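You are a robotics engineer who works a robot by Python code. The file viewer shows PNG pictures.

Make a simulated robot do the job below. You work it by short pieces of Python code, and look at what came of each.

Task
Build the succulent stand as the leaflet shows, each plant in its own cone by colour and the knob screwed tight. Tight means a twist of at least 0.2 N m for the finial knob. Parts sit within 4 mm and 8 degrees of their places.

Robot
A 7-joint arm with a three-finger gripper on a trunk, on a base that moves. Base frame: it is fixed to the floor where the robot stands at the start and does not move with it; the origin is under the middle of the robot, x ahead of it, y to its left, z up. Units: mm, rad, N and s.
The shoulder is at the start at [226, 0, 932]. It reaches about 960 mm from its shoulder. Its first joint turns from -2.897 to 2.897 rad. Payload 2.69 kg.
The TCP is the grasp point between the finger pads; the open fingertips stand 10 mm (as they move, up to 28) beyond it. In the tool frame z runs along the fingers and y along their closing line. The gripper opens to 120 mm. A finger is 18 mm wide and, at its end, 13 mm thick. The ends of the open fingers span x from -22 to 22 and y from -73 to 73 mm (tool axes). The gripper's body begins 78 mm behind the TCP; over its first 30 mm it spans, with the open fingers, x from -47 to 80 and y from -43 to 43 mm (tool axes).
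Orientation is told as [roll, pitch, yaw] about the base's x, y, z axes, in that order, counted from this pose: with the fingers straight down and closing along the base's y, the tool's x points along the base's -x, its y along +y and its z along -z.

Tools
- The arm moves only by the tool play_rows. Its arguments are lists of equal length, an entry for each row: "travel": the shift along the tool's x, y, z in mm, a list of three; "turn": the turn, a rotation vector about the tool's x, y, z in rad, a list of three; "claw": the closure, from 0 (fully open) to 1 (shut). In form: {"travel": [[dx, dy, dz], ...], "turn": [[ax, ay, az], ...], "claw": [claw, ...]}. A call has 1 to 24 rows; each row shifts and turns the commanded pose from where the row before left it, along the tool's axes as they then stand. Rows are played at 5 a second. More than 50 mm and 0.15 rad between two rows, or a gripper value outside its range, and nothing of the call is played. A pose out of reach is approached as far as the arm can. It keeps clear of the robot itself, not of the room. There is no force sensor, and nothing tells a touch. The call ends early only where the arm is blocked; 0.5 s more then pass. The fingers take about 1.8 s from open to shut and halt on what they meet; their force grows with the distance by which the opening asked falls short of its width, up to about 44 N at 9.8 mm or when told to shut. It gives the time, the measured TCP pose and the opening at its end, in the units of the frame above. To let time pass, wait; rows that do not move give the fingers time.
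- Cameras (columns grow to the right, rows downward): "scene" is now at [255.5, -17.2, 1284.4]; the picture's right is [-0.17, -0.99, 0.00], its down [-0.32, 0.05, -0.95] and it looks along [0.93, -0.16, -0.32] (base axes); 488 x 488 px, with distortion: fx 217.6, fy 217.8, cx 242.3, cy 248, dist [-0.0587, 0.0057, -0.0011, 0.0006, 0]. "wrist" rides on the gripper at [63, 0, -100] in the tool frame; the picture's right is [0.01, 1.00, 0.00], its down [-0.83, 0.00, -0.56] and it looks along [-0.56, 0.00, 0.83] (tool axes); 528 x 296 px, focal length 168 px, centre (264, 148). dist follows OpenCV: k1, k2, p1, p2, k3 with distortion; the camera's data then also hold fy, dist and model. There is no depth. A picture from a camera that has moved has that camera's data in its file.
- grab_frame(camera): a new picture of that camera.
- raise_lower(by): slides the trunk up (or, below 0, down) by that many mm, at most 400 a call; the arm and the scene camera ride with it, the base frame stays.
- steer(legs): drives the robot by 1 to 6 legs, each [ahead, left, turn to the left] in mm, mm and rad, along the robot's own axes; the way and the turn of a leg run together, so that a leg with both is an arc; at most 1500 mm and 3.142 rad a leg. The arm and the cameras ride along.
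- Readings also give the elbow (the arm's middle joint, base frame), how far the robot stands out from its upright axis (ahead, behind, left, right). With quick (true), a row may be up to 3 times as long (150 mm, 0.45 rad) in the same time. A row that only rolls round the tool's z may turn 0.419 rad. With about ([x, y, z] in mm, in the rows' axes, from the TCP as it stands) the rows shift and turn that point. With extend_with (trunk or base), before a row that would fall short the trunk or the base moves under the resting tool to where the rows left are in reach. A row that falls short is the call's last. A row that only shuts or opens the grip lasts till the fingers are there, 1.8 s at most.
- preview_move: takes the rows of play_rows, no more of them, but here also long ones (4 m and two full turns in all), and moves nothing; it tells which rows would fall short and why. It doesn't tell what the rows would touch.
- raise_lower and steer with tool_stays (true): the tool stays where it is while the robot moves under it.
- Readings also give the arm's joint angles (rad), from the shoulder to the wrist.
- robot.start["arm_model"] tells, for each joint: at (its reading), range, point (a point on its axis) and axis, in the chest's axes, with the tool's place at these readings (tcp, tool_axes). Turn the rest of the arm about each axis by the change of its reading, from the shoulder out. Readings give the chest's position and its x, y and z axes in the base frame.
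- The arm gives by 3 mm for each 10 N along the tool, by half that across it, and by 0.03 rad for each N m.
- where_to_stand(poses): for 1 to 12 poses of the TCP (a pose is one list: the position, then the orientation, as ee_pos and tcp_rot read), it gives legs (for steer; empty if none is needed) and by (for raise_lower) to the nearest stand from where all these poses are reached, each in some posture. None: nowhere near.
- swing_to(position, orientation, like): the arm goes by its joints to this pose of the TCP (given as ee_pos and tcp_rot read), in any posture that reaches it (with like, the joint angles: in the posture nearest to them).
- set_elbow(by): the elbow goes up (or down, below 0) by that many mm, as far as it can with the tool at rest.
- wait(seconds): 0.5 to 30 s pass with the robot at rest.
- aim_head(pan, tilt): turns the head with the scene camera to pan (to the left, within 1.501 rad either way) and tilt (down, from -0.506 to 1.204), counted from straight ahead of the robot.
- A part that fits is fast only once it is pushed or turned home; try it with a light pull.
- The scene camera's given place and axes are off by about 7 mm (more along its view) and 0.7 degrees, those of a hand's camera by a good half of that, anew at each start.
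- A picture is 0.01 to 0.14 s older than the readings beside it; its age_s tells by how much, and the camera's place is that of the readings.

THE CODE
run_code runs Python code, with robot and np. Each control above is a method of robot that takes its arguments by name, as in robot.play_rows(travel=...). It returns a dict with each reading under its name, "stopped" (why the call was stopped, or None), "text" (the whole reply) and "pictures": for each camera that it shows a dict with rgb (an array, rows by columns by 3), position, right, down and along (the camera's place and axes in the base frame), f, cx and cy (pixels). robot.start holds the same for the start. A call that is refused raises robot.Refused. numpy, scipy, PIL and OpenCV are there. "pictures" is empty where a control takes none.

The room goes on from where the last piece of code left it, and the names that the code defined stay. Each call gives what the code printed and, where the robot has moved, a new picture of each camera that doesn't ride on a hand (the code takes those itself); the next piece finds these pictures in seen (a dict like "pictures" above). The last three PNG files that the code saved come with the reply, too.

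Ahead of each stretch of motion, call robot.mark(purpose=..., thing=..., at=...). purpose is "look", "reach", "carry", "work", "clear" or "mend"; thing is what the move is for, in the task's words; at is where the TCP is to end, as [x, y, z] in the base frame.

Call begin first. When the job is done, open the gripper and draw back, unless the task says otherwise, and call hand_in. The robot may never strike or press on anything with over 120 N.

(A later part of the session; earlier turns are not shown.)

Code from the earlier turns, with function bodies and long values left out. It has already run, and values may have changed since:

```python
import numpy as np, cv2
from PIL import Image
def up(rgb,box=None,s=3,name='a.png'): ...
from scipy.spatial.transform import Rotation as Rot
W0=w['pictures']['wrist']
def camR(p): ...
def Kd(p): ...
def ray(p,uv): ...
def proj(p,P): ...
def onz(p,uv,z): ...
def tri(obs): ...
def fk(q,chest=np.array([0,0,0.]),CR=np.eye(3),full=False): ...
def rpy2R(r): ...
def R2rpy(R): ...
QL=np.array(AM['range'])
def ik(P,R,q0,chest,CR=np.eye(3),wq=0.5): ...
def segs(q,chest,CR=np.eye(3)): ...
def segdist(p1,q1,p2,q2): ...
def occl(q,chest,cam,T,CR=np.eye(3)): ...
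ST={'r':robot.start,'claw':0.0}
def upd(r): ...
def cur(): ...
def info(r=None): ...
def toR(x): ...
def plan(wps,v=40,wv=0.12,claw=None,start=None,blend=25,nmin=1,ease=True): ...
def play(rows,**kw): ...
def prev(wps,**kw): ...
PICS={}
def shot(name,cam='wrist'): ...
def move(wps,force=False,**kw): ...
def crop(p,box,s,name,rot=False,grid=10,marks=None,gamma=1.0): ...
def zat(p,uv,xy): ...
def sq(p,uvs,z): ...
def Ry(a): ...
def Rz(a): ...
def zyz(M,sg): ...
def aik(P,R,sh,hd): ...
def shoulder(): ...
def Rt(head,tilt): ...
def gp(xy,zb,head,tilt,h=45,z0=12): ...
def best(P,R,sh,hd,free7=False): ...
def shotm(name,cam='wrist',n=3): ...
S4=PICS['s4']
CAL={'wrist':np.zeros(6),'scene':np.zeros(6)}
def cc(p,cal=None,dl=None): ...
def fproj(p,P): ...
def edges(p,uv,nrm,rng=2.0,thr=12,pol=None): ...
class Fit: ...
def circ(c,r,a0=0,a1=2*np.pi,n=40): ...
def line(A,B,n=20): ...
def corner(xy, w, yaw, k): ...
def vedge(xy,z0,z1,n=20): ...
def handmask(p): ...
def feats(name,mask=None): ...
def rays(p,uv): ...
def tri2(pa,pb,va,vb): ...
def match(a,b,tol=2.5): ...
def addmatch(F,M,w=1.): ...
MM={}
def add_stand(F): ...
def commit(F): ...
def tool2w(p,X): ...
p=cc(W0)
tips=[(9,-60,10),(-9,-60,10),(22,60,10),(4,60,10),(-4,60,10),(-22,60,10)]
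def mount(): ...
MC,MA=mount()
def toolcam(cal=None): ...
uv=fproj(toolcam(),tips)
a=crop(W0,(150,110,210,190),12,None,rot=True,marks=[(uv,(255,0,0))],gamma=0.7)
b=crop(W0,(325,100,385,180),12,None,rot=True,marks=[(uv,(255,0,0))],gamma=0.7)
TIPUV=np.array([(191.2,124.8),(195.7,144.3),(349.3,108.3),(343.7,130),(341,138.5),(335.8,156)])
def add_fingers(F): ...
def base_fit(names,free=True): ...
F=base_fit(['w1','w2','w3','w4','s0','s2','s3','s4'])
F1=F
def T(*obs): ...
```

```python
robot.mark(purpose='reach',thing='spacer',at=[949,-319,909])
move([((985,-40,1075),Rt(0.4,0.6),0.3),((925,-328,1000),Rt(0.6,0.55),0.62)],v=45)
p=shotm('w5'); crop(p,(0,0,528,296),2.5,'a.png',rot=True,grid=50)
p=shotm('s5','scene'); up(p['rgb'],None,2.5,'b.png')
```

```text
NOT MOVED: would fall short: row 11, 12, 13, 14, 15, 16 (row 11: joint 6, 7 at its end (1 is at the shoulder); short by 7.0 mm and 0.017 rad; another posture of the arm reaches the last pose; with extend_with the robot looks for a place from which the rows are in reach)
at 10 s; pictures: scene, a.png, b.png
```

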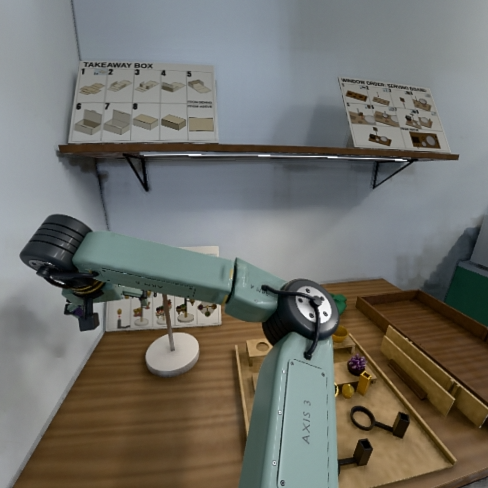

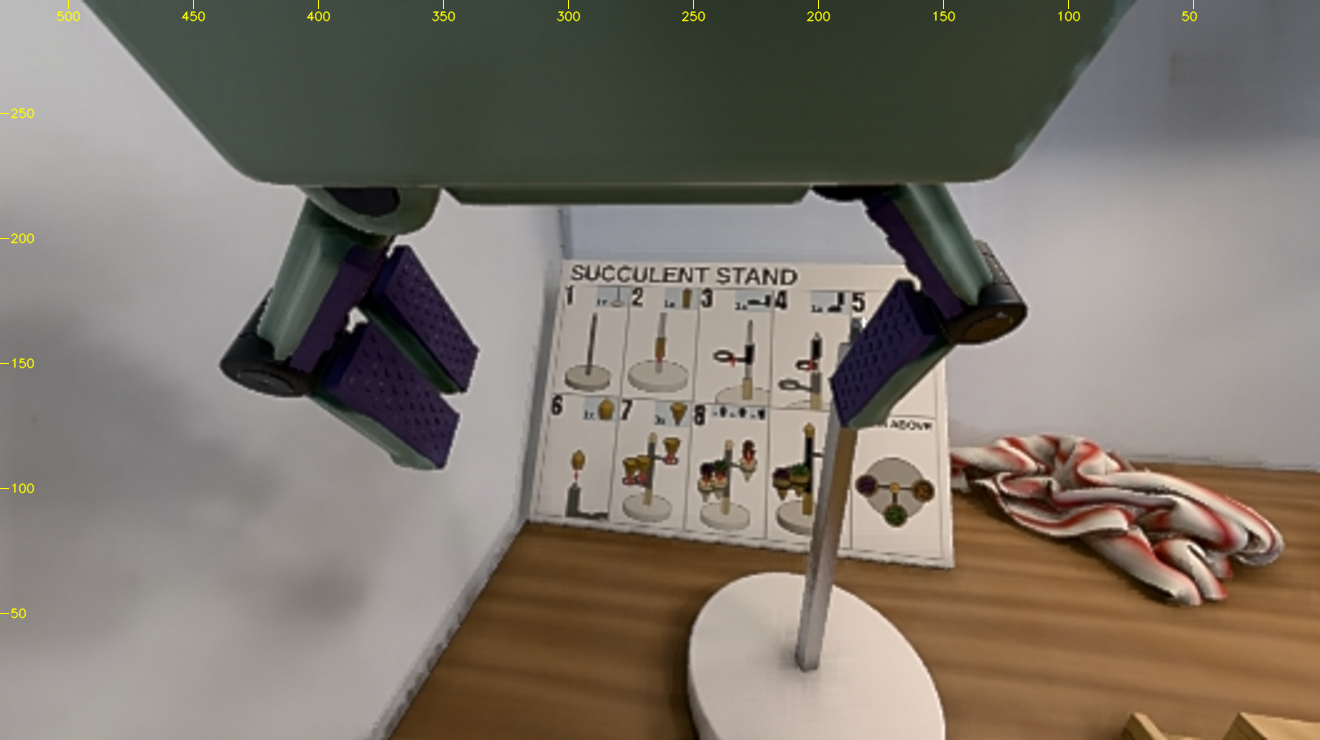

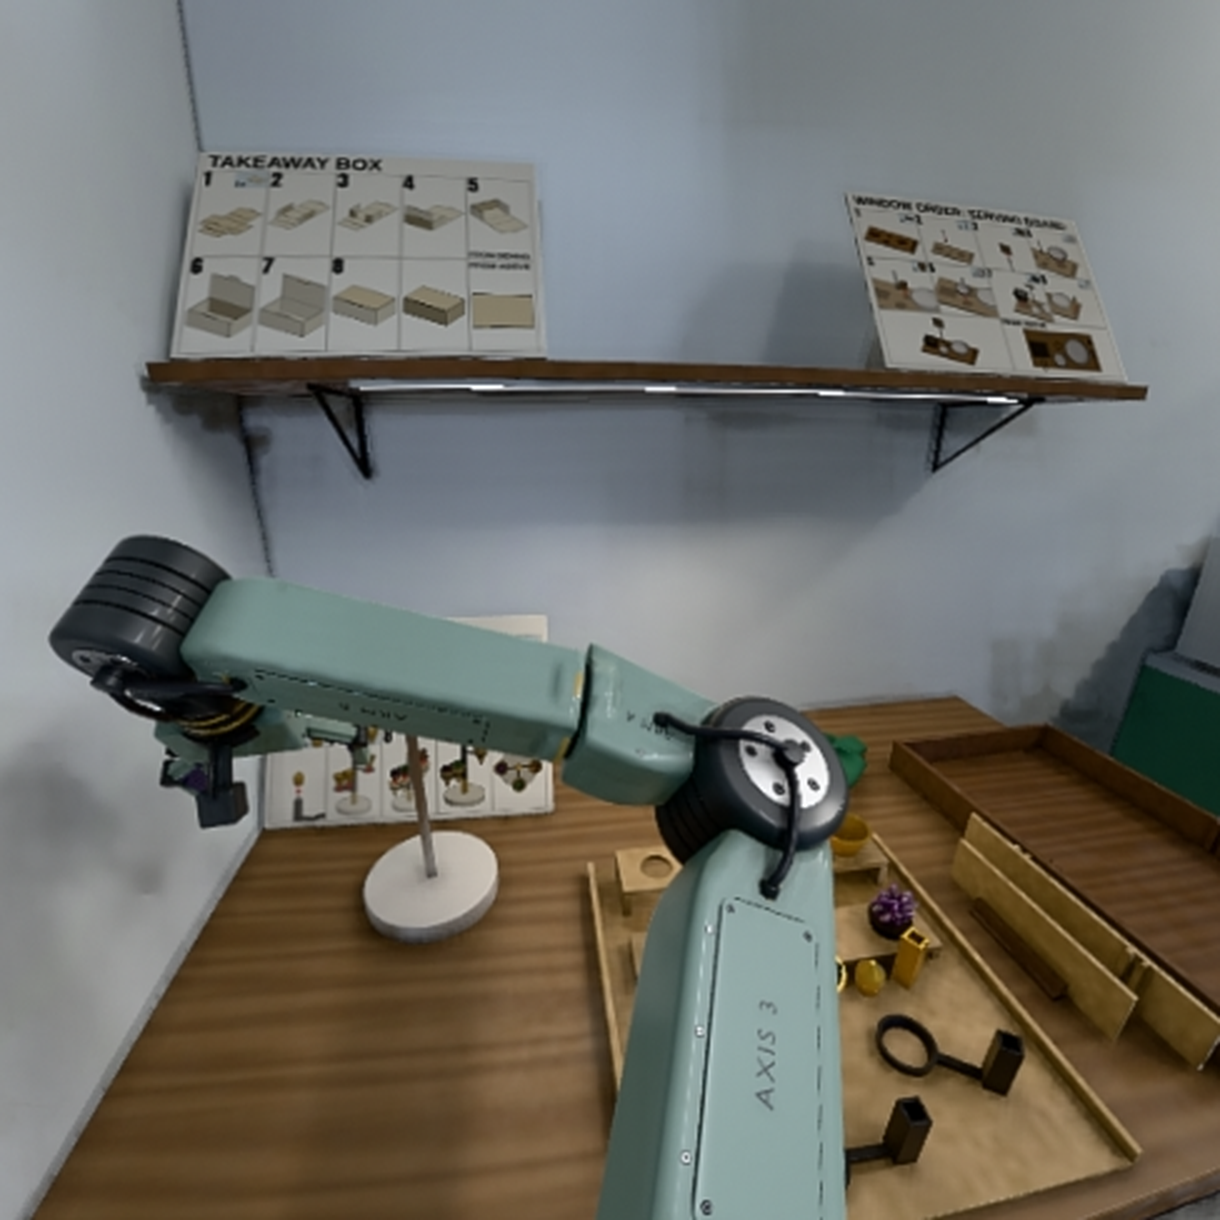

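```python
for k in('w5','s5'): PICS.pop(k)
def fkw(q,full=False):
    r=ST['r']; return fk(q,np.array(r['chest position']),np.array(r['chest axes']).T,full)
def posture(P,R,fam=-1,near=None,wm=1.0):
    sh,hd=shoulder();Q,m,el=aik(P,R,sh,hd); k=(Q[:,2]<0.3)&(Q[:,1]>0.8)&(np.abs(Q[:,0])<2.4)&(np.sign(Q[:,5])==fam)
    if not k.any(): return None
    Q,m,el=Q[k],m[k],el[k]; sc=np.minimum(m,0.35)*wm
    if near is not None: sc=sc-0.1*np.linalg.norm((Q-near)[:,:3],axis=1)
    i=np.argmax(sc); return Q[i],m[i],el[i]
HP=np.array([[x,y,z] for x in(-22,22) for y in(-73,73) for z in(10,-30)]+[[x,y,-90] for x in(-47,80) for y in(-43,43)],float)
def simswing(q0,q1,n=11):
    P0=fkw(q0)[0];P1=fkw(q1)[0]
    for t in np.linspace(0,1,n):
        P,R,pts=fkw(q0+(q1-q0)*t,True); H=P+HP@R.T
        dp=min(segdist(h,h+1e-3,np.array([1128,200,870.]),np.array([1128,200,1112.])) for h in H)
        print(round(t,1),P.round(),'z',R[:,2].round(2),'elbow',pts[3].round(),'line dev',round(segdist(P,P+1e-3,P0,P1)),'post',round(dp),'minz',round(H[:,2].min()),'maxy',round(H[:,1].max()))
q0=np.array(ST['r']['joint angles']); Pv=np.array([925,-328,1000.]);Rv=Rt(0.6,0.55)
q1,m,el=posture(Pv,Rv,-1,q0); print(q1,m,el); simswing(q0,q1)
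for n,(P,R) in dict(sp=gp((955,-315),855,.62,.7),pHi=gp((1128,200),1120,.33,.7),pLo=gp((1128,200),872,.33,.7),B=gp((851,-339),855,-.55,.7),A=gp((812,-227),855,0,.6),C=gp((939,-96),855,0.04,.55),C3=gp((939,-96),855,0.04,.3),pR=gp((1128,200),1120,1.9,.55),pR3=gp((1128,200),1120,1.9,.3),kn=gp((1128,200),1118,0,0,22,15)).items():
    print(n,posture(P,R,-1,q1))
```

```text
[ 1.869  1.502 -1.073  1.673  1.902 -1.637 -0.62 ] 0.3700260410978695 [ 514.089 -323.755 1028.275]
0.0 [1024.  284. 1107.] z [ 0.6   0.12 -0.79] elbow [ 868.  -85. 1173.] line dev 0 post 68 minz 1085 maxy 360
0.1 [ 995.  309. 1092.] z [ 0.3   0.45 -0.84] elbow [ 854. -128. 1159.] line dev 41 post 112 minz 1044 maxy 379
0.2 [ 978.  324. 1137.] z [ 0.09  0.78 -0.62] elbow [ 834. -169. 1145.] line dev 68 post 130 minz 1072 maxy 380
0.3 [1001.  303. 1225.] z [ 0.08  0.97 -0.22] elbow [ 808. -207. 1131.] line dev 122 post 142 minz 1153 maxy 327
0.4 [1064.  224. 1314.] z [0.3  0.94 0.19] elbow [ 776. -241. 1117.] line dev 219 post 168 minz 1237 maxy 260
0.5 [1141.   87. 1359.] z [0.63 0.66 0.41] elbow [ 739. -270. 1102.] line dev 315 post 224 minz 1274 maxy 149
0.6 [1194.  -79. 1336.] z [0.9  0.26 0.36] elbow [ 698. -293. 1087.] line dev 361 post 310 minz 1244 maxy -17
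0.7 [1194. -229. 1251.] z [ 1.   -0.07  0.04] elbow [ 655. -311. 1073.] line dev 335 post 395 minz 1174 maxy -168
0.8 [1139. -322. 1139.] z [ 0.91 -0.18 -0.38] elbow [ 609. -322. 1058.] line dev 247 post 457 minz 1065 maxy -250
0.9 [1042. -349. 1045.] z [ 0.69 -0.03 -0.72] elbow [ 561. -326. 1043.] line dev 127 post 494 minz 991 maxy -282
1.0 [ 925. -328. 1000.] z [ 0.43  0.3  -0.85] elbow [ 514. -324. 1028.] line dev 0 post 507 minz 980 maxy -254
sp (array([ 1.923,  1.339, -1.225,  1.728,  1.865, -1.427, -0.738]), np.float64(0.5804404177369245), array([ 498.482, -314.51 ,  965.137]))
pHi (array([ 0.659,  1.822, -0.939,  1.653,  1.375, -1.679,  0.753]), np.float64(0.3276846877001378), array([ 861.865, -123.919, 1145.836]))
pLo (array([ 0.831,  1.538, -1.362,  2.024,  1.063, -1.362,  0.963]), np.float64(0.541872846190838), array([ 846.292, -180.547, 1031.76 ]))
B (array([ 2.272,  1.266, -1.26 ,  2.371,  1.141, -1.442,  0.628]), np.float64(0.19481489012714492), array([ 386.511, -268.739,  938.541]))
A (array([ 2.377,  1.231, -1.186,  2.497,  1.568, -1.478,  0.152]), np.float64(0.06887700850027301), array([ 356.58 , -246.433,  928.689]))
C (array([ 1.787,  1.45 , -1.258,  2.489,  1.375, -1.448,  0.733]), np.float64(0.0769824469959417), array([ 546.381, -324.682, 1003.583]))
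C3 (array([ 1.622,  1.5  , -1.222,  2.32 ,  1.553, -1.652,  0.73 ]), np.float64(0.24596840866817304), array([ 605.297, -322.694, 1022.99 ]))
pR (array([ 0.412,  2.061, -1.435,  0.677,  2.377, -1.898, -1.225]), np.float64(0.10363138149531848), array([ 866.807,  -29.555, 1209.872]))
pR3 (array([ 0.318,  2.128, -1.509,  0.649,  2.207, -1.963, -1.245]), np.float64(0.03618784916916695), array([ 860.83 ,    2.622, 1228.532]))
kn (array([ 0.276,  2.148, -1.549,  0.783,  1.989, -1.982,  0.698]), np.float64(0.01604944072617487), array([ 858.842,   16.186, 1233.449]))
at 10 s; pictures: none, as the robot has not moved
```

```python
def follow(q,poses):
    """emulate rows: min-norm IK along poses"""
    r=ST['r'];ch=np.array(r['chest position']);CR=np.array(r['chest axes']).T;out=[]
    for P,R in poses:
        q,e=ik(P,R,q,ch,CR,wq=0.3); out.append((q,e))
    return out
def rowposes(rows,start=None):
    P,R=start or cur();o=[]
    for t,u in zip(rows['travel'],rows['turn']):
        P=P+R@np.array(t);R=R@Rot.from_rotvec(u).as_matrix();o.append((P,R))
    return o
def swdev(q0,q1):
    Ps=np.array([fkw(q0+(q1-q0)*t)[0] for t in np.linspace(0,1,15)])
    return round(max(segdist(P,P+1e-3,Ps[0],Ps[-1]) for P in Ps)),round(min(Ps[0,2],Ps[-1,2])-Ps[:,2].min())
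Pv=np.array([925,-328,1010.]);Rv=Rt(0.6,0.6)
for Pa,h,t in[((900,-30,1130),0.6,1.0),((950,0,1150),0.7,1.3),((950,0,1200),0.8,1.5),((980,-60,1180),0.7,1.45),((1000,-80,1200),0.6,1.5),((960,-40,1120),0.8,1.3)]:
    o=follow(q0,rowposes(plan([(Pa,Rt(h,t))]))); qa=o[-1][0]; q1=posture(Pv,Rv,-1,qa)[0]
    print(Pa,h,t,qa.round(2),round(max(e for q,e in o),1),swdev(qa,q1))
```

```text
(900, -30, 1130) 0.6 1.0 [ 1.38  1.2  -0.41  2.37 -1.37  1.7  -2.8 ] 0.0 (352, 0)
(950, 0, 1150) 0.7 1.3 [ 1.36  1.07 -0.52  2.37 -1.5   1.37 -2.95] 0.0 (317, 0)
(950, 0, 1200) 0.8 1.5 [ 0.94  0.96 -0.12  2.31 -1.57  1.55 -3.  ] 4.7 (324, 0)
(980, -60, 1180) 0.7 1.45 [ 1.2   1.   -0.32  2.26 -1.57  1.44 -3.  ] 26.6 (309, 0)
(1000, -80, 1200) 0.6 1.5 [ 1.42  1.11 -0.55  2.22 -1.57  1.16 -3.  ] 19.1 (286, 0)
(960, -40, 1120) 0.8 1.3 [ 0.92  0.91 -0.07  2.31 -1.57  1.82 -3.  ] 35.5 (360, 0)
at 10 s; pictures: none, as the robot has not moved
```

```python
from scipy.optimize import minimize
PA=np.array([1128,200,870.]);PB=np.array([1128,200,1112.])
def pathstats(qs,n=9):
    L=0;dev=0;dp=1e9;mz=1e9;my=-1e9
    for a,b in zip(qs[:-1],qs[1:]):
        PR=[fkw(a+(b-a)*t) for t in np.linspace(0,1,n)];Ps=np.array([x[0] for x in PR]);L+=np.linalg.norm(np.diff(Ps,axis=0),axis=1).sum()
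        dev=max(dev,max(segdist(P,P+1e-3,Ps[0],Ps[-1]) for P in Ps))
        for P,R in PR[1:]:
            H=P+HP@R.T; d=np.hypot(np.linalg.norm(H[:,:2]-PA[:2],axis=1),np.maximum(H[:,2]-1112,0)); dp=min(dp,d.min());mz=min(mz,H[:,2].min());my=max(my,H[:,1].max())
    return L,dev,dp,mz,my
q1=posture(Pv,Rv,-1,q0)[0]
def cost(x):
    L,dev,dp,mz,my=pathstats([q0,x,q1],7)
    lim=np.maximum(0,0.2-np.minimum(x-QL[:,0],QL[:,1]-x)).sum()
    return L+8*max(0,dev-140)+8*max(0,130-dp)+8*max(0,my-365)+3000*lim+2000*max(0,0.3-abs(x[5]))+60*(np.abs(x-q0)+np.abs(x-q1))[:4].sum()+60*(np.abs(x-q0).max()+np.abs(x-q1).max())
res=[]
for x0 in([1.2,1.7,-1.2,2.0,-0.3,-0.45,-1.6],[1.2,1.7,-1.2,2.1,0.3,0.45,-1.3]):
    s=minimize(cost,x0,method='Nelder-Mead',options=dict(maxfev=700,xatol=0.01,fatol=1)); res.append(s.x); print(s.x.round(2),round(s.fun),np.round(pathstats([q0,s.x,q1])))
    simswing(q0,s.x,6);simswing(s.x,q1,6)
```

```text
[ 2.04  1.47 -1.32  2.36  0.68 -0.92 -1.25] 1557 [961. 149.  97. 927. 356.]
0.0 [1024.  284. 1107.] z [ 0.6   0.12 -0.79] elbow [ 868.  -85. 1173.] line dev 0 post 68 minz 1085 maxy 360
0.2 [ 981.  285. 1061.] z [ 0.21  0.57 -0.79] elbow [ 828. -179. 1141.] line dev 63 post 119 minz 1007 maxy 353
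0.4 [ 977.  259. 1125.] z [ 0.15  0.93 -0.34] elbow [ 758. -256. 1109.] line dev 51 post 124 minz 1050 maxy 293
0.6 [1044.  132. 1203.] z [0.54 0.82 0.16] elbow [ 666. -307. 1075.] line dev 117 post 127 minz 1128 maxy 184
0.8 [1087.  -92. 1179.] z [0.95 0.23 0.21] elbow [ 562. -326. 1042.] line dev 141 post 232 minz 1104 maxy -16
1.0 [1003. -284. 1035.] z [ 0.9  -0.34 -0.27] elbow [ 457. -311. 1008.] line dev 0 post 435 minz 965 maxy -194
0.0 [1003. -284. 1035.] z [ 0.9  -0.34 -0.27] elbow [ 457. -311. 1008.] line dev 0 post 435 minz 965 maxy -194
0.2 [ 995. -332. 1013.] z [ 0.8  -0.37 -0.46] elbow [ 469. -315. 1010.] line dev 40 post 480 minz 941 maxy -248
0.4 [ 981. -356.  994.] z [ 0.7  -0.31 -0.64] elbow [ 481. -317. 1012.] line dev 58 post 522 minz 931 maxy -276
0.6 [ 964. -360.  984.] z [ 0.61 -0.15 -0.78] elbow [ 493. -320. 1014.] line dev 56 post 532 minz 928 maxy -284
0.8 [ 946. -348.  989.] z [ 0.53  0.07 -0.84] elbow [ 504. -322. 1015.] line dev 35 post 521 minz 948 maxy -278
1.0 [ 925. -328. 1010.] z [ 0.47  0.32 -0.83] elbow [ 516. -324. 1017.] line dev 0 post 507 minz 989 maxy -254
[ 1.54  1.09 -1.18  1.94  1.18  0.55 -0.2 ] 1655 [1175.  140.  122.  987.  346.]
0.0 [1024.  284. 1107.] z [ 0.6   0.12 -0.79] elbow [ 868.  -85. 1173.] line dev 0 post 68 minz 1085 maxy 360
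0.2 [ 953.  268. 1040.] z [ 0.    0.44 -0.9 ] elbow [ 853. -155. 1116.] line dev 99 post 135 minz 998 maxy 341
0.4 [ 901.  252. 1096.] z [-0.39  0.8  -0.46] elbow [ 816. -215. 1056.] line dev 126 post 136 minz 1052 maxy 305
0.6 [ 925.  175. 1210.] z [-0.33  0.91  0.24] elbow [ 762. -259.  996.] line dev 126 post 148 minz 1132 maxy 216
0.8 [ 998.   14. 1280.] z [0.06 0.64 0.77] elbow [ 697. -283.  937.] line dev 97 post 209 minz 1175 maxy 78
1.0 [1055. -181. 1250.] z [0.46 0.16 0.87] elbow [ 630. -283.  881.] line dev 0 post 335 minz 1128 maxy -106
0.0 [1055. -181. 1250.] z [0.46 0.16 0.87] elbow [ 630. -283.  881.] line dev 0 post 335 minz 1128 maxy -106
0.2 [1118. -226. 1208.] z [0.8  0.16 0.58] elbow [ 610. -298.  907.] line dev 84 post 362 minz 1084 maxy -150
0.4 [1137. -269. 1144.] z [0.97 0.16 0.18] elbow [ 588. -310.  934.] line dev 133 post 394 minz 1041 maxy -192
0.6 [1106. -302. 1078.] z [ 0.96  0.18 -0.24] elbow [ 564. -318.  961.] line dev 135 post 426 minz 1014 maxy -225
0.8 [1032. -321. 1029.] z [ 0.77  0.24 -0.59] elbow [ 540. -323.  989.] line dev 88 post 457 minz 994 maxy -245
1.0 [ 925. -328. 1010.] z [ 0.47  0.32 -0.83] elbow [ 516. -324. 1017.] line dev 0 post 507 minz 989 maxy -254
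at 10 s; pictures: none, as the robot has not moved
```

```python
robot.mark(purpose='reach',thing='spacer',at=[949,-319,909])
move([((935,140,1110),Rt(0.3,0.85))],v=45)
q0=np.array(ST['r']['joint angles'])
def cost(x):
    L,dev,dp,mz,my=pathstats([q0,x],9); P,R=fkw(x)
    lim=np.maximum(0,0.25-np.minimum(x-QL[:,0],QL[:,1]-x)).sum()
    return L+np.linalg.norm(P-Pv)+150*Rot.from_matrix(R.T@Rv).magnitude()+8*max(0,dev-150)+8*max(0,130-dp)+8*max(0,1010-mz)+3000*lim+2000*max(0,x[5]+0.7)+60*(np.abs(x-q0)+np.abs(x-q1))[:4].sum()
s=minimize(cost,res[0],method='Nelder-Mead',options=dict(maxfev=900,xatol=0.01,fatol=1)); qv=s.x; print(qv.round(2)); simswing(q0,qv,9)
o=follow(qv,rowposes(plan([(Pv,Rv)],start=fkw(qv)),fkw(qv)))
for q,e in o: print(q.round(2),round(e,1))
```

```text
{'stopped': None, 'time_s': 12.2, 'ee_pos': [935.4, 139.6, 1112.4], 'tcp_rot': [0.0, -0.846, 0.298], 'width': 120.0, 'joint angles': [1.082, 1.738, -0.757, 2.431, -1.63, 1.651, -1.967], 'elbow': [768.4, -241.4, 1125.4], 'chest position': [457.8, 25.2, 1037.5], 'robot x, y, heading': [332.7, 14.2, 0.094]}
[ 2.16  1.46 -1.31  2.31  0.62 -0.7  -1.24]
0.0 [ 936.  138. 1113.] z [ 0.72  0.22 -0.66] elbow [ 771. -244. 1123.] line dev 0 post 193 minz 1089 maxy 214
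0.1 [ 907.  161. 1079.] z [ 0.48  0.46 -0.75] elbow [ 735. -272. 1109.] line dev 51 post 203 minz 1032 maxy 231
0.2 [ 881.  181. 1086.] z [ 0.29  0.71 -0.65] elbow [ 694. -295. 1095.] line dev 74 post 227 minz 1022 maxy 242
0.4 [ 881.  182. 1131.] z [ 0.24  0.89 -0.38] elbow [ 651. -312. 1080.] line dev 73 post 221 minz 1057 maxy 222
0.5 [ 914.  146. 1190.] z [ 0.36  0.93 -0.05] elbow [ 605. -323. 1066.] line dev 81 post 211 minz 1116 maxy 174
0.6 [ 966.   61. 1233.] z [0.6  0.77 0.23] elbow [ 558. -327. 1051.] line dev 128 post 219 minz 1152 maxy 117
0.8 [1011.  -66. 1234.] z [0.84 0.42 0.33] elbow [ 510. -324. 1037.] line dev 146 post 257 minz 1159 maxy 7
0.9 [1022. -207. 1180.] z [0.98 0.   0.21] elbow [ 464. -314. 1022.] line dev 104 post 358 minz 1101 maxy -133
1.0 [ 983. -327. 1082.] z [ 0.93 -0.34 -0.1 ] elbow [ 419. -298. 1007.] line dev 0 post 482 minz 1010 maxy -236
[ 2.15  1.48 -1.29  2.31  0.66 -0.74 -1.22] 0.0
[ 2.15  1.51 -1.27  2.31  0.77 -0.8  -1.17] 0.0
[ 2.14  1.55 -1.25  2.3   0.87 -0.85 -1.12] 0.0
[ 2.13  1.57 -1.22  2.28  0.98 -0.9  -1.09] 0.0
[ 2.12  1.6  -1.2   2.25  1.08 -0.95 -1.05] 0.0
[ 2.11  1.62 -1.19  2.22  1.19 -1.   -1.03] 0.0
[ 2.1   1.63 -1.17  2.18  1.29 -1.04 -1.  ] 0.0
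[ 2.09  1.64 -1.16  2.14  1.38 -1.09 -0.97] 0.0
[ 2.07  1.65 -1.15  2.1   1.47 -1.14 -0.95] 0.0
[ 2.05  1.65 -1.14  2.05  1.55 -1.18 -0.92] 0.0
[ 2.04  1.66 -1.14  2.01  1.63 -1.23 -0.9 ] 0.0
[ 2.02  1.66 -1.14  1.96  1.71 -1.27 -0.87] 0.0
[ 2.01  1.65 -1.15  1.9   1.78 -1.31 -0.84] 0.0
[ 1.99  1.65 -1.15  1.85  1.85 -1.36 -0.81] 0.0
[ 1.98  1.64 -1.16  1.8   1.91 -1.4  -0.78] 0.0
[ 1.96  1.64 -1.17  1.75  1.97 -1.43 -0.74] 0.0
[ 1.95  1.63 -1.18  1.7   2.03 -1.47 -0.71] 0.0
[ 1.94  1.62 -1.18  1.67  2.06 -1.49 -0.69] 0.0
at 12 s; pictures: scene
```

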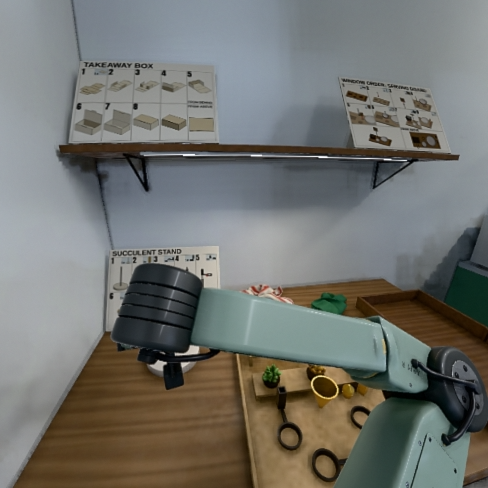

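```python
shotm('w5');shotm('s5','scene')
P,R=fkw(qv)
try:
    upd(robot.swing_to(position=P.tolist(),orientation=R2rpy(R).tolist(),like=qv.tolist())); info()
    r=move([(Pv,Rv,0.62)],v=45,wv=0.14)
    if r:
        p=shotm('w6'); crop(p,(0,0,528,296),2.5,'a.png',rot=True,grid=50)
        p=shotm('s6','scene'); up(p['rgb'],None,2.5,'b.png')
except robot.Refused as e: print('refused',e)
```

```text
refused it found no way there; nothing moved
at 12 s; pictures: scene
```

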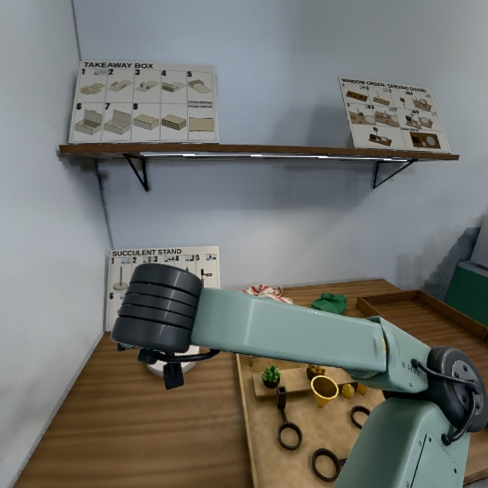

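```python
def wts(P,R): return robot.where_to_stand(poses=[list(map(float,P))+list(map(float,R2rpy(R)))])['text'].replace('\n',' ')
print('via',wts(*fkw(qv)))
for n,(P,R) in dict(sp=gp((955,-315),855,.62,.7),B=gp((851,-339),855,-.55,.7),A=gp((812,-227),855,0,.6),C=gp((939,-96),855,0.04,.55),C3=gp((939,-96),855,0.04,.3),pR=gp((1128,200),1120,1.9,.55),pR3=gp((1128,200),1120,1.9,.3),kn=gp((1128,200),1118,0,0,22,15)).items(): print(n,wts(P,R))
cands=[]
for q1max in(1.75,1.45):
    def cost2(x): return cost(x)+3000*max(0,x[0]-q1max)+3000*max(0,x[3]-2.2)
    x0=qv.copy();x0[0]=q1max;x0[3]=2.1
    s=minimize(cost2,x0,method='Nelder-Mead',options=dict(maxfev=700,xatol=0.01,fatol=1)); cands.append(s.x); print(s.x.round(2)); simswing(q0,s.x,7)
```

```text
via legs: [] by: 0.0
sp legs: [] by: 0.0
B legs: [] by: 0.0
A legs: [] by: 0.0
C legs: [] by: 0.0
C3 legs: [] by: 0.0
pR legs: [[75.0, 0.0, 0.0]] by: 0.0
pR3 legs: [[75.0, 0.0, 0.0]] by: 0.0
kn legs: [[75.0, 0.0, 0.0]] by: 0.0
[ 1.75  1.49 -1.32  2.2   0.59 -0.7  -1.24]
0.0 [ 936.  138. 1113.] z [ 0.72  0.22 -0.66] elbow [ 771. -244. 1123.] line dev 0 post 193 minz 1089 maxy 214
0.2 [ 894.  190. 1081.] z [ 0.38  0.57 -0.73] elbow [ 742. -268. 1106.] line dev 74 post 202 minz 1027 maxy 256
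0.3 [ 872.  222. 1121.] z [ 0.15  0.87 -0.47] elbow [ 710. -289. 1088.] line dev 106 post 240 minz 1052 maxy 268
0.5 [ 911.  203. 1199.] z [ 0.21  0.98 -0.04] elbow [ 676. -305. 1071.] line dev 111 post 209 minz 1125 maxy 223
0.7 [1004.  111. 1246.] z [0.54 0.79 0.29] elbow [ 639. -317. 1053.] line dev 146 post 189 minz 1163 maxy 164
0.8 [1092.  -39. 1208.] z [0.89 0.37 0.27] elbow [ 601. -324. 1035.] line dev 126 post 202 minz 1128 maxy 35
1.0 [1111. -190. 1081.] z [ 0.99 -0.06 -0.12] elbow [ 561. -326. 1017.] line dev 0 post 328 minz 1010 maxy -121
[ 1.45  1.45 -1.3   2.2   0.61 -0.7  -1.22]
0.0 [ 936.  138. 1113.] z [ 0.72  0.22 -0.66] elbow [ 771. -244. 1123.] line dev 0 post 193 minz 1089 maxy 214
0.2 [ 885.  206. 1082.] z [ 0.34  0.59 -0.73] elbow [ 758. -259. 1103.] line dev 90 post 203 minz 1027 maxy 272
0.3 [ 851.  251. 1125.] z [ 0.05  0.89 -0.46] elbow [ 742. -273. 1083.] line dev 142 post 244 minz 1055 maxy 295
0.5 [ 881.  250. 1206.] z [ 0.06  1.   -0.01] elbow [ 726. -284. 1063.] line dev 156 post 221 minz 1132 maxy 263
0.7 [ 979.  191. 1254.] z [0.37 0.87 0.32] elbow [ 707. -294. 1043.] line dev 157 post 170 minz 1169 maxy 237
0.8 [1093.   88. 1214.] z [0.77 0.57 0.29] elbow [ 688. -302. 1023.] line dev 128 post 142 minz 1130 maxy 153
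1.0 [1152.  -19. 1084.] z [ 0.96  0.24 -0.1 ] elbow [ 668. -308. 1002.] line dev 0 post 160 minz 1011 maxy 43
at 12 s; pictures: scene
```

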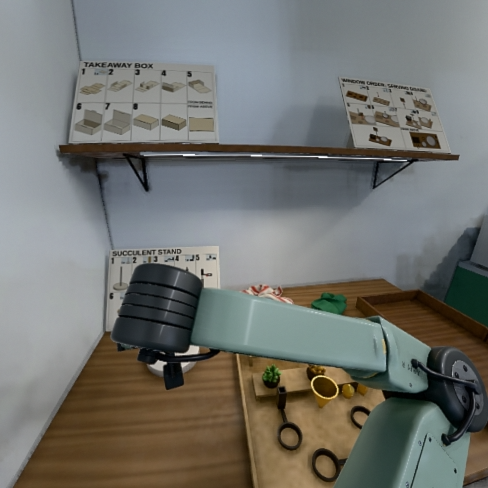

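```python
def tryswing(qv):
    P,R=fkw(qv)
    try:
        upd(robot.swing_to(position=P.tolist(),orientation=R2rpy(R).tolist(),like=[float(x) for x in qv])); info(); return True
    except robot.Refused as e: print('refused',e); return False
if tryswing(cands[0]):
    r=move([(Pv,Rv,0.62)],v=45,wv=0.14)
    if r:
        p=shotm('w6'); crop(p,(0,0,528,296),2.5,'a.png',rot=True,grid=50)
        p=shotm('s6','scene'); up(p['rgb'],None,2.5,'b.png')
```

```text
refused it found no way there; nothing moved
at 12 s; pictures: scene
```

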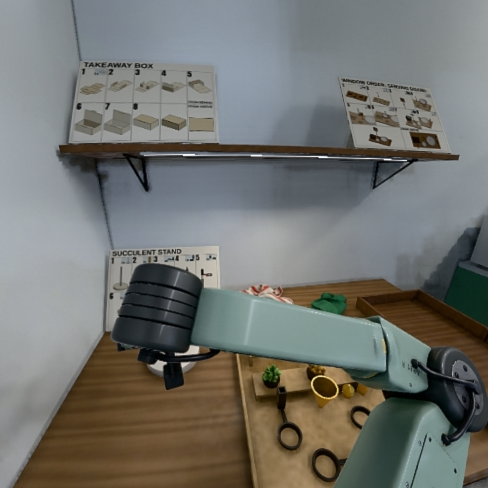

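```python
def mdev(a,b,n=9):
    Ps=np.array([fkw(a+(b-a)*t)[0] for t in np.linspace(0,1,n)]); return np.linalg.norm(Ps-np.linspace(Ps[0],Ps[-1],n),axis=1).max(),min(Ps[0,2],Ps[-1,2])-Ps[:,2].min()
print(mdev(q0,qv),mdev(q0,cands[0]))
def cost3(x):
    L,dev,dp,mz,my=pathstats([q0,x],7); P,R=fkw(x); md,sk=mdev(q0,x,7)
    lim=np.maximum(0,0.25-np.minimum(x-QL[:,0],QL[:,1]-x)).sum()
    return L+np.linalg.norm(P-Pv)+150*Rot.from_matrix(R.T@Rv).magnitude()+8*max(0,md-150)+8*max(0,sk-25)+8*max(0,150-dp)+8*max(0,1010-mz)+3000*lim+3000*max(0,x[5]+0.4)+60*(np.abs(x-q0)+np.abs(x-q1))[:4].sum()+3000*max(0,x[0]-1.85)+2000*max(0,-0.5-x[4])
c3=[]
for x0 in([1.7,1.6,-1.2,2.2,-0.3,-0.45,-1.5],[1.6,1.6,-1.0,1.9,0.3,-0.45,-1.5]):
    s=minimize(cost3,x0,method='Nelder-Mead',options=dict(maxfev=900,xatol=0.01,fatol=1)); c3.append(s.x); print(s.x.round(2),s.fun,mdev(q0,s.x)); simswing(q0,s.x,7)
    o=follow(s.x,rowposes(plan([(Pv,Rv)],start=fkw(s.x)),fkw(s.x)))
    for q,e in o[::3]: print('   ',q.round(2),round(e,1))
```

```text
(np.float64(261.4918486038026), np.float64(3.006510941825809)) (np.float64(274.6077266679428), np.float64(0.0))
[ 1.82  1.91 -1.04  2.32 -0.28 -0.4  -1.54] 1618.88602694034 (np.float64(170.89051089273195), np.float64(10.903039302775142))
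0.0 [ 936.  138. 1113.] z [ 0.72  0.22 -0.66] elbow [ 771. -244. 1123.] line dev 0 post 193 minz 1089 maxy 214
0.2 [ 914.  175. 1101.] z [ 0.55  0.46 -0.7 ] elbow [ 735. -266. 1132.] line dev 45 post 186 minz 1057 maxy 246
0.3 [ 897.  204. 1120.] z [ 0.42  0.68 -0.6 ] elbow [ 697. -282. 1141.] line dev 77 post 194 minz 1056 maxy 266
0.5 [ 899.  215. 1167.] z [ 0.38  0.85 -0.38] elbow [ 658. -294. 1150.] line dev 101 post 199 minz 1093 maxy 262
0.7 [ 928.  192. 1232.] z [ 0.46  0.88 -0.08] elbow [ 617. -301. 1158.] line dev 111 post 189 minz 1157 maxy 214
0.8 [ 974.  124. 1294.] z [0.64 0.74 0.21] elbow [ 577. -303. 1167.] line dev 81 post 188 minz 1214 maxy 173
1.0 [1015.    8. 1335.] z [0.82 0.4  0.41] elbow [ 537. -299. 1175.] line dev 0 post 240 minz 1240 maxy 78
    [ 1.82  1.86 -1.05  2.3  -0.35 -0.32 -1.57] 0.0
    [ 1.78  1.52 -1.01  2.18 -0.57  0.24 -1.83] 0.0
    [ 1.74  1.37 -0.93  2.   -0.59  0.74 -2.16] 0.0
    [ 1.72  1.37 -0.9   1.82 -0.62  1.13 -2.46] 0.0
    [ 1.71  1.41 -0.89  1.67 -0.7   1.42 -2.76] 0.0
    [ 1.65  1.36 -0.78  1.59 -0.94  1.7  -3.  ] 0.0
    [ 1.49  1.19 -0.49  1.73 -1.32  2.01 -3.  ] 53.4
    [ 1.59  1.21 -0.61  1.96 -1.47  2.01 -3.  ] 136.8
[ 1.85  1.59 -1.03  2.32  0.28 -0.4  -1.32] 2006.654067039599 (np.float64(214.54366878691786), np.float64(20.78767836179486))
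0.0 [ 936.  138. 1113.] z [ 0.72  0.22 -0.66] elbow [ 771. -244. 1123.] line dev 0 post 193 minz 1089 maxy 214
0.2 [ 898.  176. 1091.] z [ 0.46  0.51 -0.72] elbow [ 736. -271. 1113.] line dev 58 post 203 minz 1041 maxy 244
0.3 [ 867.  203. 1121.] z [ 0.26  0.79 -0.56] elbow [ 697. -292. 1103.] line dev 96 post 235 minz 1052 maxy 259
0.5 [ 870.  202. 1191.] z [ 0.23  0.95 -0.22] elbow [ 655. -309. 1094.] line dev 121 post 255 minz 1114 maxy 229
0.7 [ 912.  150. 1268.] z [0.39 0.91 0.15] elbow [ 612. -320. 1084.] line dev 139 post 251 minz 1192 maxy 190
0.8 [ 973.   41. 1313.] z [0.67 0.63 0.39] elbow [ 567. -325. 1074.] line dev 102 post 259 minz 1224 maxy 104
1.0 [1018. -105. 1297.] z [0.9  0.2  0.38] elbow [ 522. -324. 1064.] line dev 0 post 318 minz 1210 maxy -28
    [ 1.86  1.59 -1.03  2.34  0.31 -0.44 -1.29] 0.0
    [ 1.92  1.6  -1.01  2.42  0.5  -0.67 -1.14] 0.0
    [ 1.98  1.64 -0.98  2.44  0.75 -0.84 -1.  ] 0.0
    [ 2.01  1.66 -0.95  2.41  1.02 -0.96 -0.89] 0.0
    [ 2.03  1.67 -0.95  2.32  1.29 -1.06 -0.83] 0.0
    [ 2.03  1.67 -0.97  2.2   1.52 -1.17 -0.79] 0.0
    [ 2.01  1.64 -1.02  2.04  1.73 -1.29 -0.75] 0.0
    [ 1.97  1.62 -1.09  1.85  1.9  -1.41 -0.71] 0.0
    [ 1.93  1.59 -1.15  1.67  2.02 -1.52 -0.67] 0.0
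at 12 s; pictures: none, as the robot has not moved
```

```python
def cost4(z):
    x,y=z[:7],z[7:]
    L,dev,dp,mz,my=pathstats([q0,x,y],5); P,R=fkw(y); m1,s1=mdev(q0,x,5);m2,s2=mdev(x,y,5)
    lim=np.maximum(0,0.25-np.minimum(x-QL[:,0],QL[:,1]-x)).sum()+np.maximum(0,0.25-np.minimum(y-QL[:,0],QL[:,1]-y)).sum()
    return L+np.linalg.norm(P-Pv)+150*Rot.from_matrix(R.T@Rv).magnitude()+8*max(0,m1-165)+8*max(0,m2-165)+8*max(0,s1-25)+8*max(0,s2-25)+8*max(0,150-dp)+8*max(0,1000-mz)+3000*lim+3000*max(0,0.3-abs(x[5]))+60*(np.abs(x-q0)+np.abs(x-y)+np.abs(y-q1))[:4].sum()+3000*max(0,x[0]-1.9)+3000*max(0,y[0]-2.0)+2000*max(0,0.9-y[4])+2000*max(0,y[5]+0.8)
ch=[]
for z0 in([1.5,1.7,-1.0,2.3,-0.45,0.35,-1.6,1.95,1.65,-1.1,2.15,1.0,-1.0,-1.0],list(c3[0])+[1.95,1.65,-1.1,2.1,1.3,-1.1,-0.9]):
    s=minimize(cost4,z0,method='Powell',options=dict(maxfev=2500,xtol=0.02,ftol=0.002)); x,y=s.x[:7],s.x[7:]; ch.append((x,y)); print(x.round(2),y.round(2),s.fun,mdev(q0,x),mdev(x,y)); simswing(q0,x,5); simswing(x,y,5)
```

```text
[ 1.87  1.76 -1.17  2.31 -0.95  0.31 -2.75] [ 2.    1.76 -1.24  2.31  1.33 -0.8   0.3 ] 980.3140972463202 (np.float64(72.521298559366), np.float64(27.593205479411836)) (np.float64(123.4395739859985), np.float64(0.0))
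0.0 [ 936.  138. 1113.] z [ 0.72  0.22 -0.66] elbow [ 771. -244. 1123.] line dev 0 post 193 minz 1089 maxy 214
0.2 [ 941.  138. 1088.] z [ 0.59  0.39 -0.7 ] elbow [ 715. -280. 1122.] line dev 25 post 179 minz 1056 maxy 212
0.5 [ 953.  126. 1089.] z [ 0.54  0.57 -0.62] elbow [ 652. -304. 1122.] line dev 29 post 172 minz 1044 maxy 194
0.8 [ 977.   89. 1115.] z [ 0.61  0.67 -0.42] elbow [ 586. -316. 1121.] line dev 19 post 182 minz 1060 maxy 151
1.0 [1008.    7. 1155.] z [ 0.77  0.62 -0.15] elbow [ 518. -315. 1120.] line dev 0 post 211 minz 1079 maxy 72
0.0 [1008.    7. 1155.] z [ 0.77  0.62 -0.15] elbow [ 518. -315. 1120.] line dev 0 post 211 minz 1079 maxy 72
0.2 [1016.  -18. 1213.] z [0.82 0.56 0.12] elbow [ 507. -314. 1119.] line dev 64 post 215 minz 1134 maxy 30
0.5 [1040.  -94. 1221.] z [0.94 0.28 0.18] elbow [ 496. -312. 1119.] line dev 111 post 260 minz 1152 maxy -18
0.8 [1048. -168. 1155.] z [ 1.    0.01 -0.08] elbow [ 485. -310. 1118.] line dev 92 post 359 minz 1080 maxy -119
1.0 [1011. -189. 1048.] z [ 0.86 -0.03 -0.51] elbow [ 474. -308. 1117.] line dev 0 post 332 minz 1000 maxy -112
[ 1.9   1.55 -1.58  2.32 -0.67 -0.38 -2.16] [ 1.9   1.47 -1.12  2.17  1.32 -1.04 -0.02] 1058.8014080976172 (np.float64(164.12338467279255), np.float64(24.188252480671736)) (np.float64(85.81305809492717), np.float64(0.0))
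0.0 [ 936.  138. 1113.] z [ 0.72  0.22 -0.66] elbow [ 771. -244. 1123.] line dev 0 post 193 minz 1089 maxy 214
0.2 [ 935.  168. 1062.] z [ 0.47  0.55 -0.69] elbow [ 716. -284. 1100.] line dev 59 post 168 minz 1011 maxy 235
0.5 [ 961.  160. 1073.] z [ 0.43  0.81 -0.4 ] elbow [ 652. -312. 1077.] line dev 51 post 150 minz 1000 maxy 212
0.8 [1026.   65. 1105.] z [0.68 0.73 0.01] elbow [ 582. -326. 1053.] line dev 50 post 157 minz 1031 maxy 89
1.0 [1064. -132. 1085.] z [0.95 0.19 0.23] elbow [ 508. -324. 1029.] line dev 0 post 286 minz 1004 maxy -61
0.0 [1064. -132. 1085.] z [0.95 0.19 0.23] elbow [ 508. -324. 1029.] line dev 0 post 286 minz 1004 maxy -61
0.2 [1073. -208. 1112.] z [ 0.98 -0.07  0.2 ] elbow [ 508. -323. 1026.] line dev 55 post 336 minz 1042 maxy -130
0.5 [1069. -263. 1104.] z [ 0.97 -0.24  0.01] elbow [ 508. -323. 1023.] line dev 69 post 399 minz 1036 maxy -180
0.8 [1053. -278. 1076.] z [ 0.93 -0.24 -0.26] elbow [ 507. -323. 1019.] line dev 49 post 431 minz 1000 maxy -202
1.0 [1023. -245. 1054.] z [ 0.86 -0.04 -0.5 ] elbow [ 505. -323. 1016.] line dev 0 post 383 minz 1003 maxy -169
at 12 s; pictures: none, as the robot has not moved
```

```python
x,y=ch[0]; y=y.copy(); y[6]=-0.1; y[0]=1.95
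if tryswing(x):
    qn=np.array(ST['r']['joint angles']); print(mdev(qn,y),pathstats([qn,y]))
    if np.abs(qn-x).max()<0.4 and tryswing(y):
        r=move([(Pv,Rv,0.62)],v=45,wv=0.14)
        if r:
            p=shotm('w6'); crop(p,(0,0,528,296),2.5,'a.png',rot=True,grid=50)
            p=shotm('s6','scene'); up(p['rgb'],None,2.5,'b.png')
```

```text
refused it found no way there; nothing moved
at 12 s; pictures: scene
```

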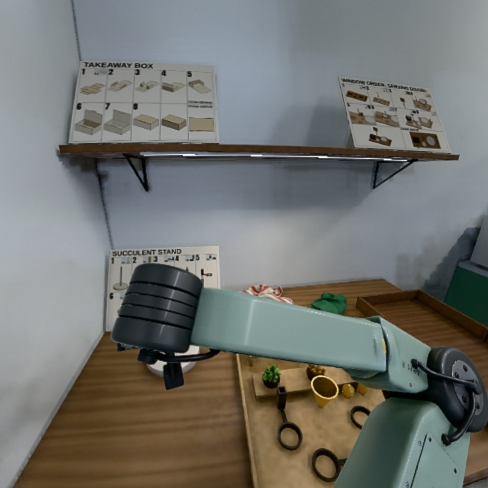

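```python
def prevposes(poses):
    tr=[];tu=[];p,R=cur()
    for P,Rn in poses:
        tr.append((R.T@(P-p)).tolist()); tu.append(Rot.from_matrix(R.T@Rn).as_rotvec().tolist()); p,R=P,Rn
    return robot.preview_move(travel=tr,turn=tu,claw=[ST['claw']]*len(tr))['text']
print(R2rpy(fkw(x)[1]), np.abs(rpy2R(R2rpy(fkw(x)[1]))-fkw(x)[1]).max())
print('to x',prevposes([fkw(q0+(x-q0)*t) for t in np.linspace(0,1,11)[1:]]))
print('to x,y',prevposes([fkw(q0+(x-q0)*t) for t in np.linspace(0,1,8)[1:]]+[fkw(x+(y-x)*t) for t in np.linspace(0,1,13)[1:]]+[(Pv,Rv)]))
for nm,v in(('qv',qv),('c0',cands[0])):
    print(nm,prevposes([fkw(q0+(v-q0)*t) for t in np.linspace(0,1,22)[1:]]+[(Pv,Rv)]))
print('N to B',prevposes([gp((851,-339),900,-.55,.7)]))
print('N to A',prevposes([gp((812,-227),900,-0.2,.6)]))
print('N to C',prevposes([gp((939,-96),900,0.04,.55)]))
```

```text
[ 1.306 -0.965 -0.677] 7.447963202344976e-06
to x every row is in reach
to x,y every row is in reach
qv every row is in reach
c0 every row is in reach
N to B would fall short: row 1 (row 1: joint 4 at its end (1 is at the shoulder); short by 371.0 mm and 0.611 rad; another posture of the arm reaches the last pose; with extend_with the robot looks for a place from which the rows are in reach)
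N to A would fall short: row 1 (row 1: joint 4 at its end (1 is at the shoulder); short by 312.0 mm and 0.401 rad; another posture of the arm reaches the last pose; with extend_with the robot looks for a place from which the rows are in reach)
N to C every row is in reach
at 12 s; pictures: scene
```

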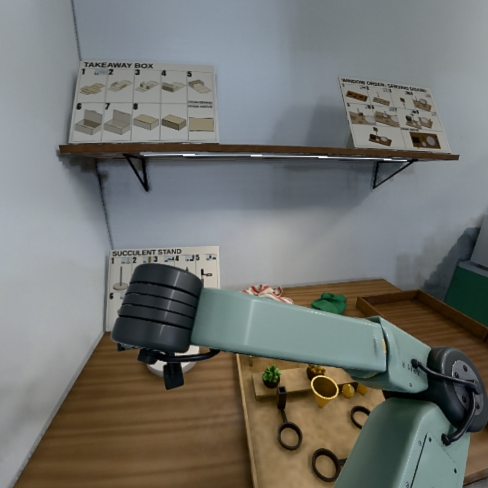

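```python
def bez(Qs,t):
    from math import comb
    n=len(Qs)-1; return sum(comb(n,i)*t**i*(1-t)**(n-i)*Qs[i] for i in range(n+1))
def bezstats(Qs,n=13):
    qs=[bez(Qs,t) for t in np.linspace(0,1,n)];PR=[fkw(q) for q in qs];rows=0;L=0;dp=1e9;mz=1e9
    for i in range(1,n):
        d=np.linalg.norm(PR[i][0]-PR[i-1][0]);L+=d
        rows+=max(d/48,Rot.from_matrix(PR[i][1].T@PR[i-1][1]).magnitude()/0.145,np.abs(qs[i]-qs[i-1]).max()/0.3)
        H=PR[i][0]+HP@PR[i][1].T; dp=min(dp,np.hypot(np.linalg.norm(H[:,:2]-PA[:2],axis=1),np.maximum(H[:,2]-1112,0)).min());mz=min(mz,H[:,2].min())
    qs=np.array(qs); return rows,L,dp,mz,np.minimum(qs-QL[:,0],QL[:,1]-qs)[1:].min(),qs[:,0].max()
def cost5(z):
    rows,L,dp,mz,mg,q1m=bezstats([q0,z[:7],z[7:],q1],10); return rows*40+0.5*L+8*max(0,140-dp)+8*max(0,975-mz)+3000*max(0,0.15-mg)+2000*max(0,q1m-2.0)
s=minimize(cost5,np.r_[x,y],method='Powell',options=dict(maxfev=2200,xtol=0.02,ftol=0.002)); BZ=[q0,s.x[:7],s.x[7:],q1]; print(np.round(BZ,2),np.round(bezstats(BZ,30),2))
def joint_rows(fn,c1,v=47,wv=0.142,n0=120):
    PR=[fkw(fn(t)) for t in np.linspace(0,1,n0)]; P0,Rc=cur(); dP=P0-PR[0][0]; dR=Rot.from_matrix(Rc@PR[0][1].T).as_rotvec()
    wps=[(P+dP*(1-t),Rot.from_rotvec(dR*(1-t)).as_matrix()@R,ST['claw']+(c1-ST['claw'])*t) for (P,R),t in zip(PR,np.linspace(0,1,n0))][1:]
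    return plan(wps,v=v,wv=wv)
rows=joint_rows(lambda t:bez(BZ,t),0.62); ps=rowposes(rows); print(len(ps))
for P,R in ps[::2]: print(P.round(),R[:,2].round(2),R[:,0].round(2))
idx=np.unique(np.round(np.linspace(0,len(ps)-1,min(24,len(ps)))).astype(int)); print(prevposes([ps[i] for i in idx]))
```

```text
[[ 1.08  1.74 -0.76  2.43 -1.63  1.65 -1.97]
 [ 2.66  1.29 -1.69  2.17 -1.78 -0.4  -2.21]
 [ 1.69  2.76 -1.68  2.81  1.48 -0.06 -1.99]
 [ 1.86  1.47 -1.02  1.67  1.9  -1.65 -0.62]] [ 42.23 582.39 139.11 972.54   0.15   2.  ]
45
[ 951.  129. 1104.] [ 0.7   0.25 -0.66] [-0.65 -0.14 -0.74]
[ 991.   80. 1073.] [ 0.68  0.37 -0.63] [-0.7  0.1 -0.7]
[1002.   42. 1055.] [ 0.68  0.49 -0.55] [-0.72  0.32 -0.61]
[1002.   17. 1051.] [ 0.7   0.56 -0.44] [-0.71  0.52 -0.47]
[1001.   -1. 1055.] [ 0.73  0.6  -0.33] [-0.68  0.68 -0.27]
[1003.  -19. 1063.] [ 0.78  0.59 -0.23] [-0.61  0.79 -0.04]
[1010.  -38. 1070.] [ 0.83  0.54 -0.16] [-0.51  0.84  0.2 ]
[1019.  -60. 1075.] [ 0.88  0.46 -0.13] [-0.37  0.83  0.43]
[1030.  -83. 1075.] [ 0.93  0.36 -0.12] [-0.21  0.75  0.63]
[1040. -107. 1072.] [ 0.96  0.25 -0.14] [-0.04  0.61  0.79]
[1048. -130. 1066.] [ 0.97  0.14 -0.19] [0.11 0.42 0.9 ]
[1054. -151. 1059.] [ 0.97  0.04 -0.25] [0.24 0.19 0.95]
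[1057. -170. 1051.] [ 0.94 -0.05 -0.33] [ 0.32 -0.06  0.94]
[1057. -186. 1044.] [ 0.91 -0.12 -0.41] [ 0.36 -0.31  0.88]
[1054. -199. 1039.] [ 0.86 -0.16 -0.49] [ 0.34 -0.55  0.76]
[1049. -210. 1035.] [ 0.8  -0.18 -0.58] [ 0.27 -0.75  0.6 ]
[1041. -220. 1034.] [ 0.74 -0.17 -0.65] [ 0.16 -0.9   0.41]
[1031. -231. 1034.] [ 0.68 -0.13 -0.72] [ 0.02 -0.98  0.2 ]
[1018. -244. 1035.] [ 0.62 -0.07 -0.78] [-0.14 -0.99 -0.02]
[1000. -261. 1035.] [ 0.57  0.01 -0.82] [-0.3  -0.93 -0.22]
[ 978. -283. 1032.] [ 0.52  0.11 -0.84] [-0.45 -0.8  -0.39]
[ 951. -308. 1023.] [ 0.49  0.23 -0.84] [-0.59 -0.62 -0.51]
[ 926. -329. 1011.] [ 0.47  0.32 -0.83] [-0.68 -0.47 -0.56]
every row is in reach
at 12 s; pictures: scene
```

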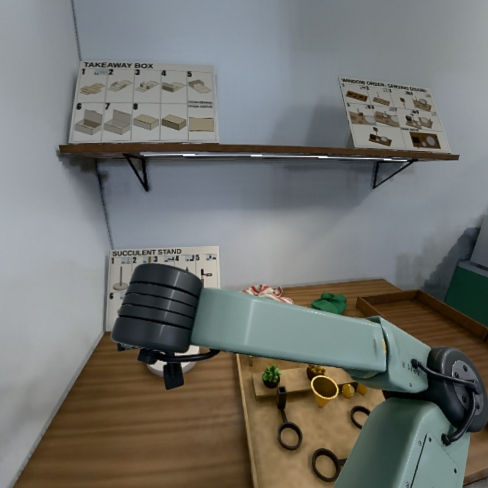

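```python
r1={k:v[:24] for k,v in rows.items()}; r2={k:v[24:] for k,v in rows.items()}
t=robot.preview_move(**r1)['text']; print(t)
if 'every row' in t:
    play(r1); info()
    t=robot.preview_move(**r2)['text']; print(t)
    if 'every row' in t:
        play(r2); info()
        p=shotm('w6'); crop(p,(0,0,528,296),2.5,'a.png',rot=True,grid=50)
        p=shotm('s6','scene'); up(p['rgb'],None,2.5,'b.png')
```

```text
every row is in reach
STOPPED stopped in row 24: the arm was blocked; the commanded pose is now the measured one
{'stopped': 'stopped in row 24: the arm was blocked; the commanded pose is now the measured one', 'time_s': 18.2, 'ee_pos': [1050.0, -151.3, 1062.9], 'tcp_rot': [0.804, 1.248, -2.251], 'width': 73.5, 'joint angles': [1.384, 0.77, -0.681, 2.36, -2.286, 1.365, -0.035], 'elbow': [652.2, -217.2, 798.4], 'chest position': [457.3, 25.1, 1037.3], 'robot x, y, heading': [327.8, 13.5, 0.095]}
every row is in reach
STOPPED stopped in row 5: the arm was blocked; the commanded pose is now the measured one
{'stopped': 'stopped in row 5: the arm was blocked; the commanded pose is now the measured one', 'time_s': 20.4, 'ee_pos': [1048.7, -183.8, 1060.1], 'tcp_rot': [-0.431, 1.205, 2.58], 'width': 65.1, 'joint angles': [1.337, 0.845, -0.651, 2.325, -2.405, 1.531, 0.466], 'elbow': [666.6, -231.5, 823.0], 'chest position': [455.6, 26.7, 1036.7], 'robot x, y, heading': [327.3, 12.8, 0.089]}
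at 20 s; pictures: scene, a.png, b.png
```

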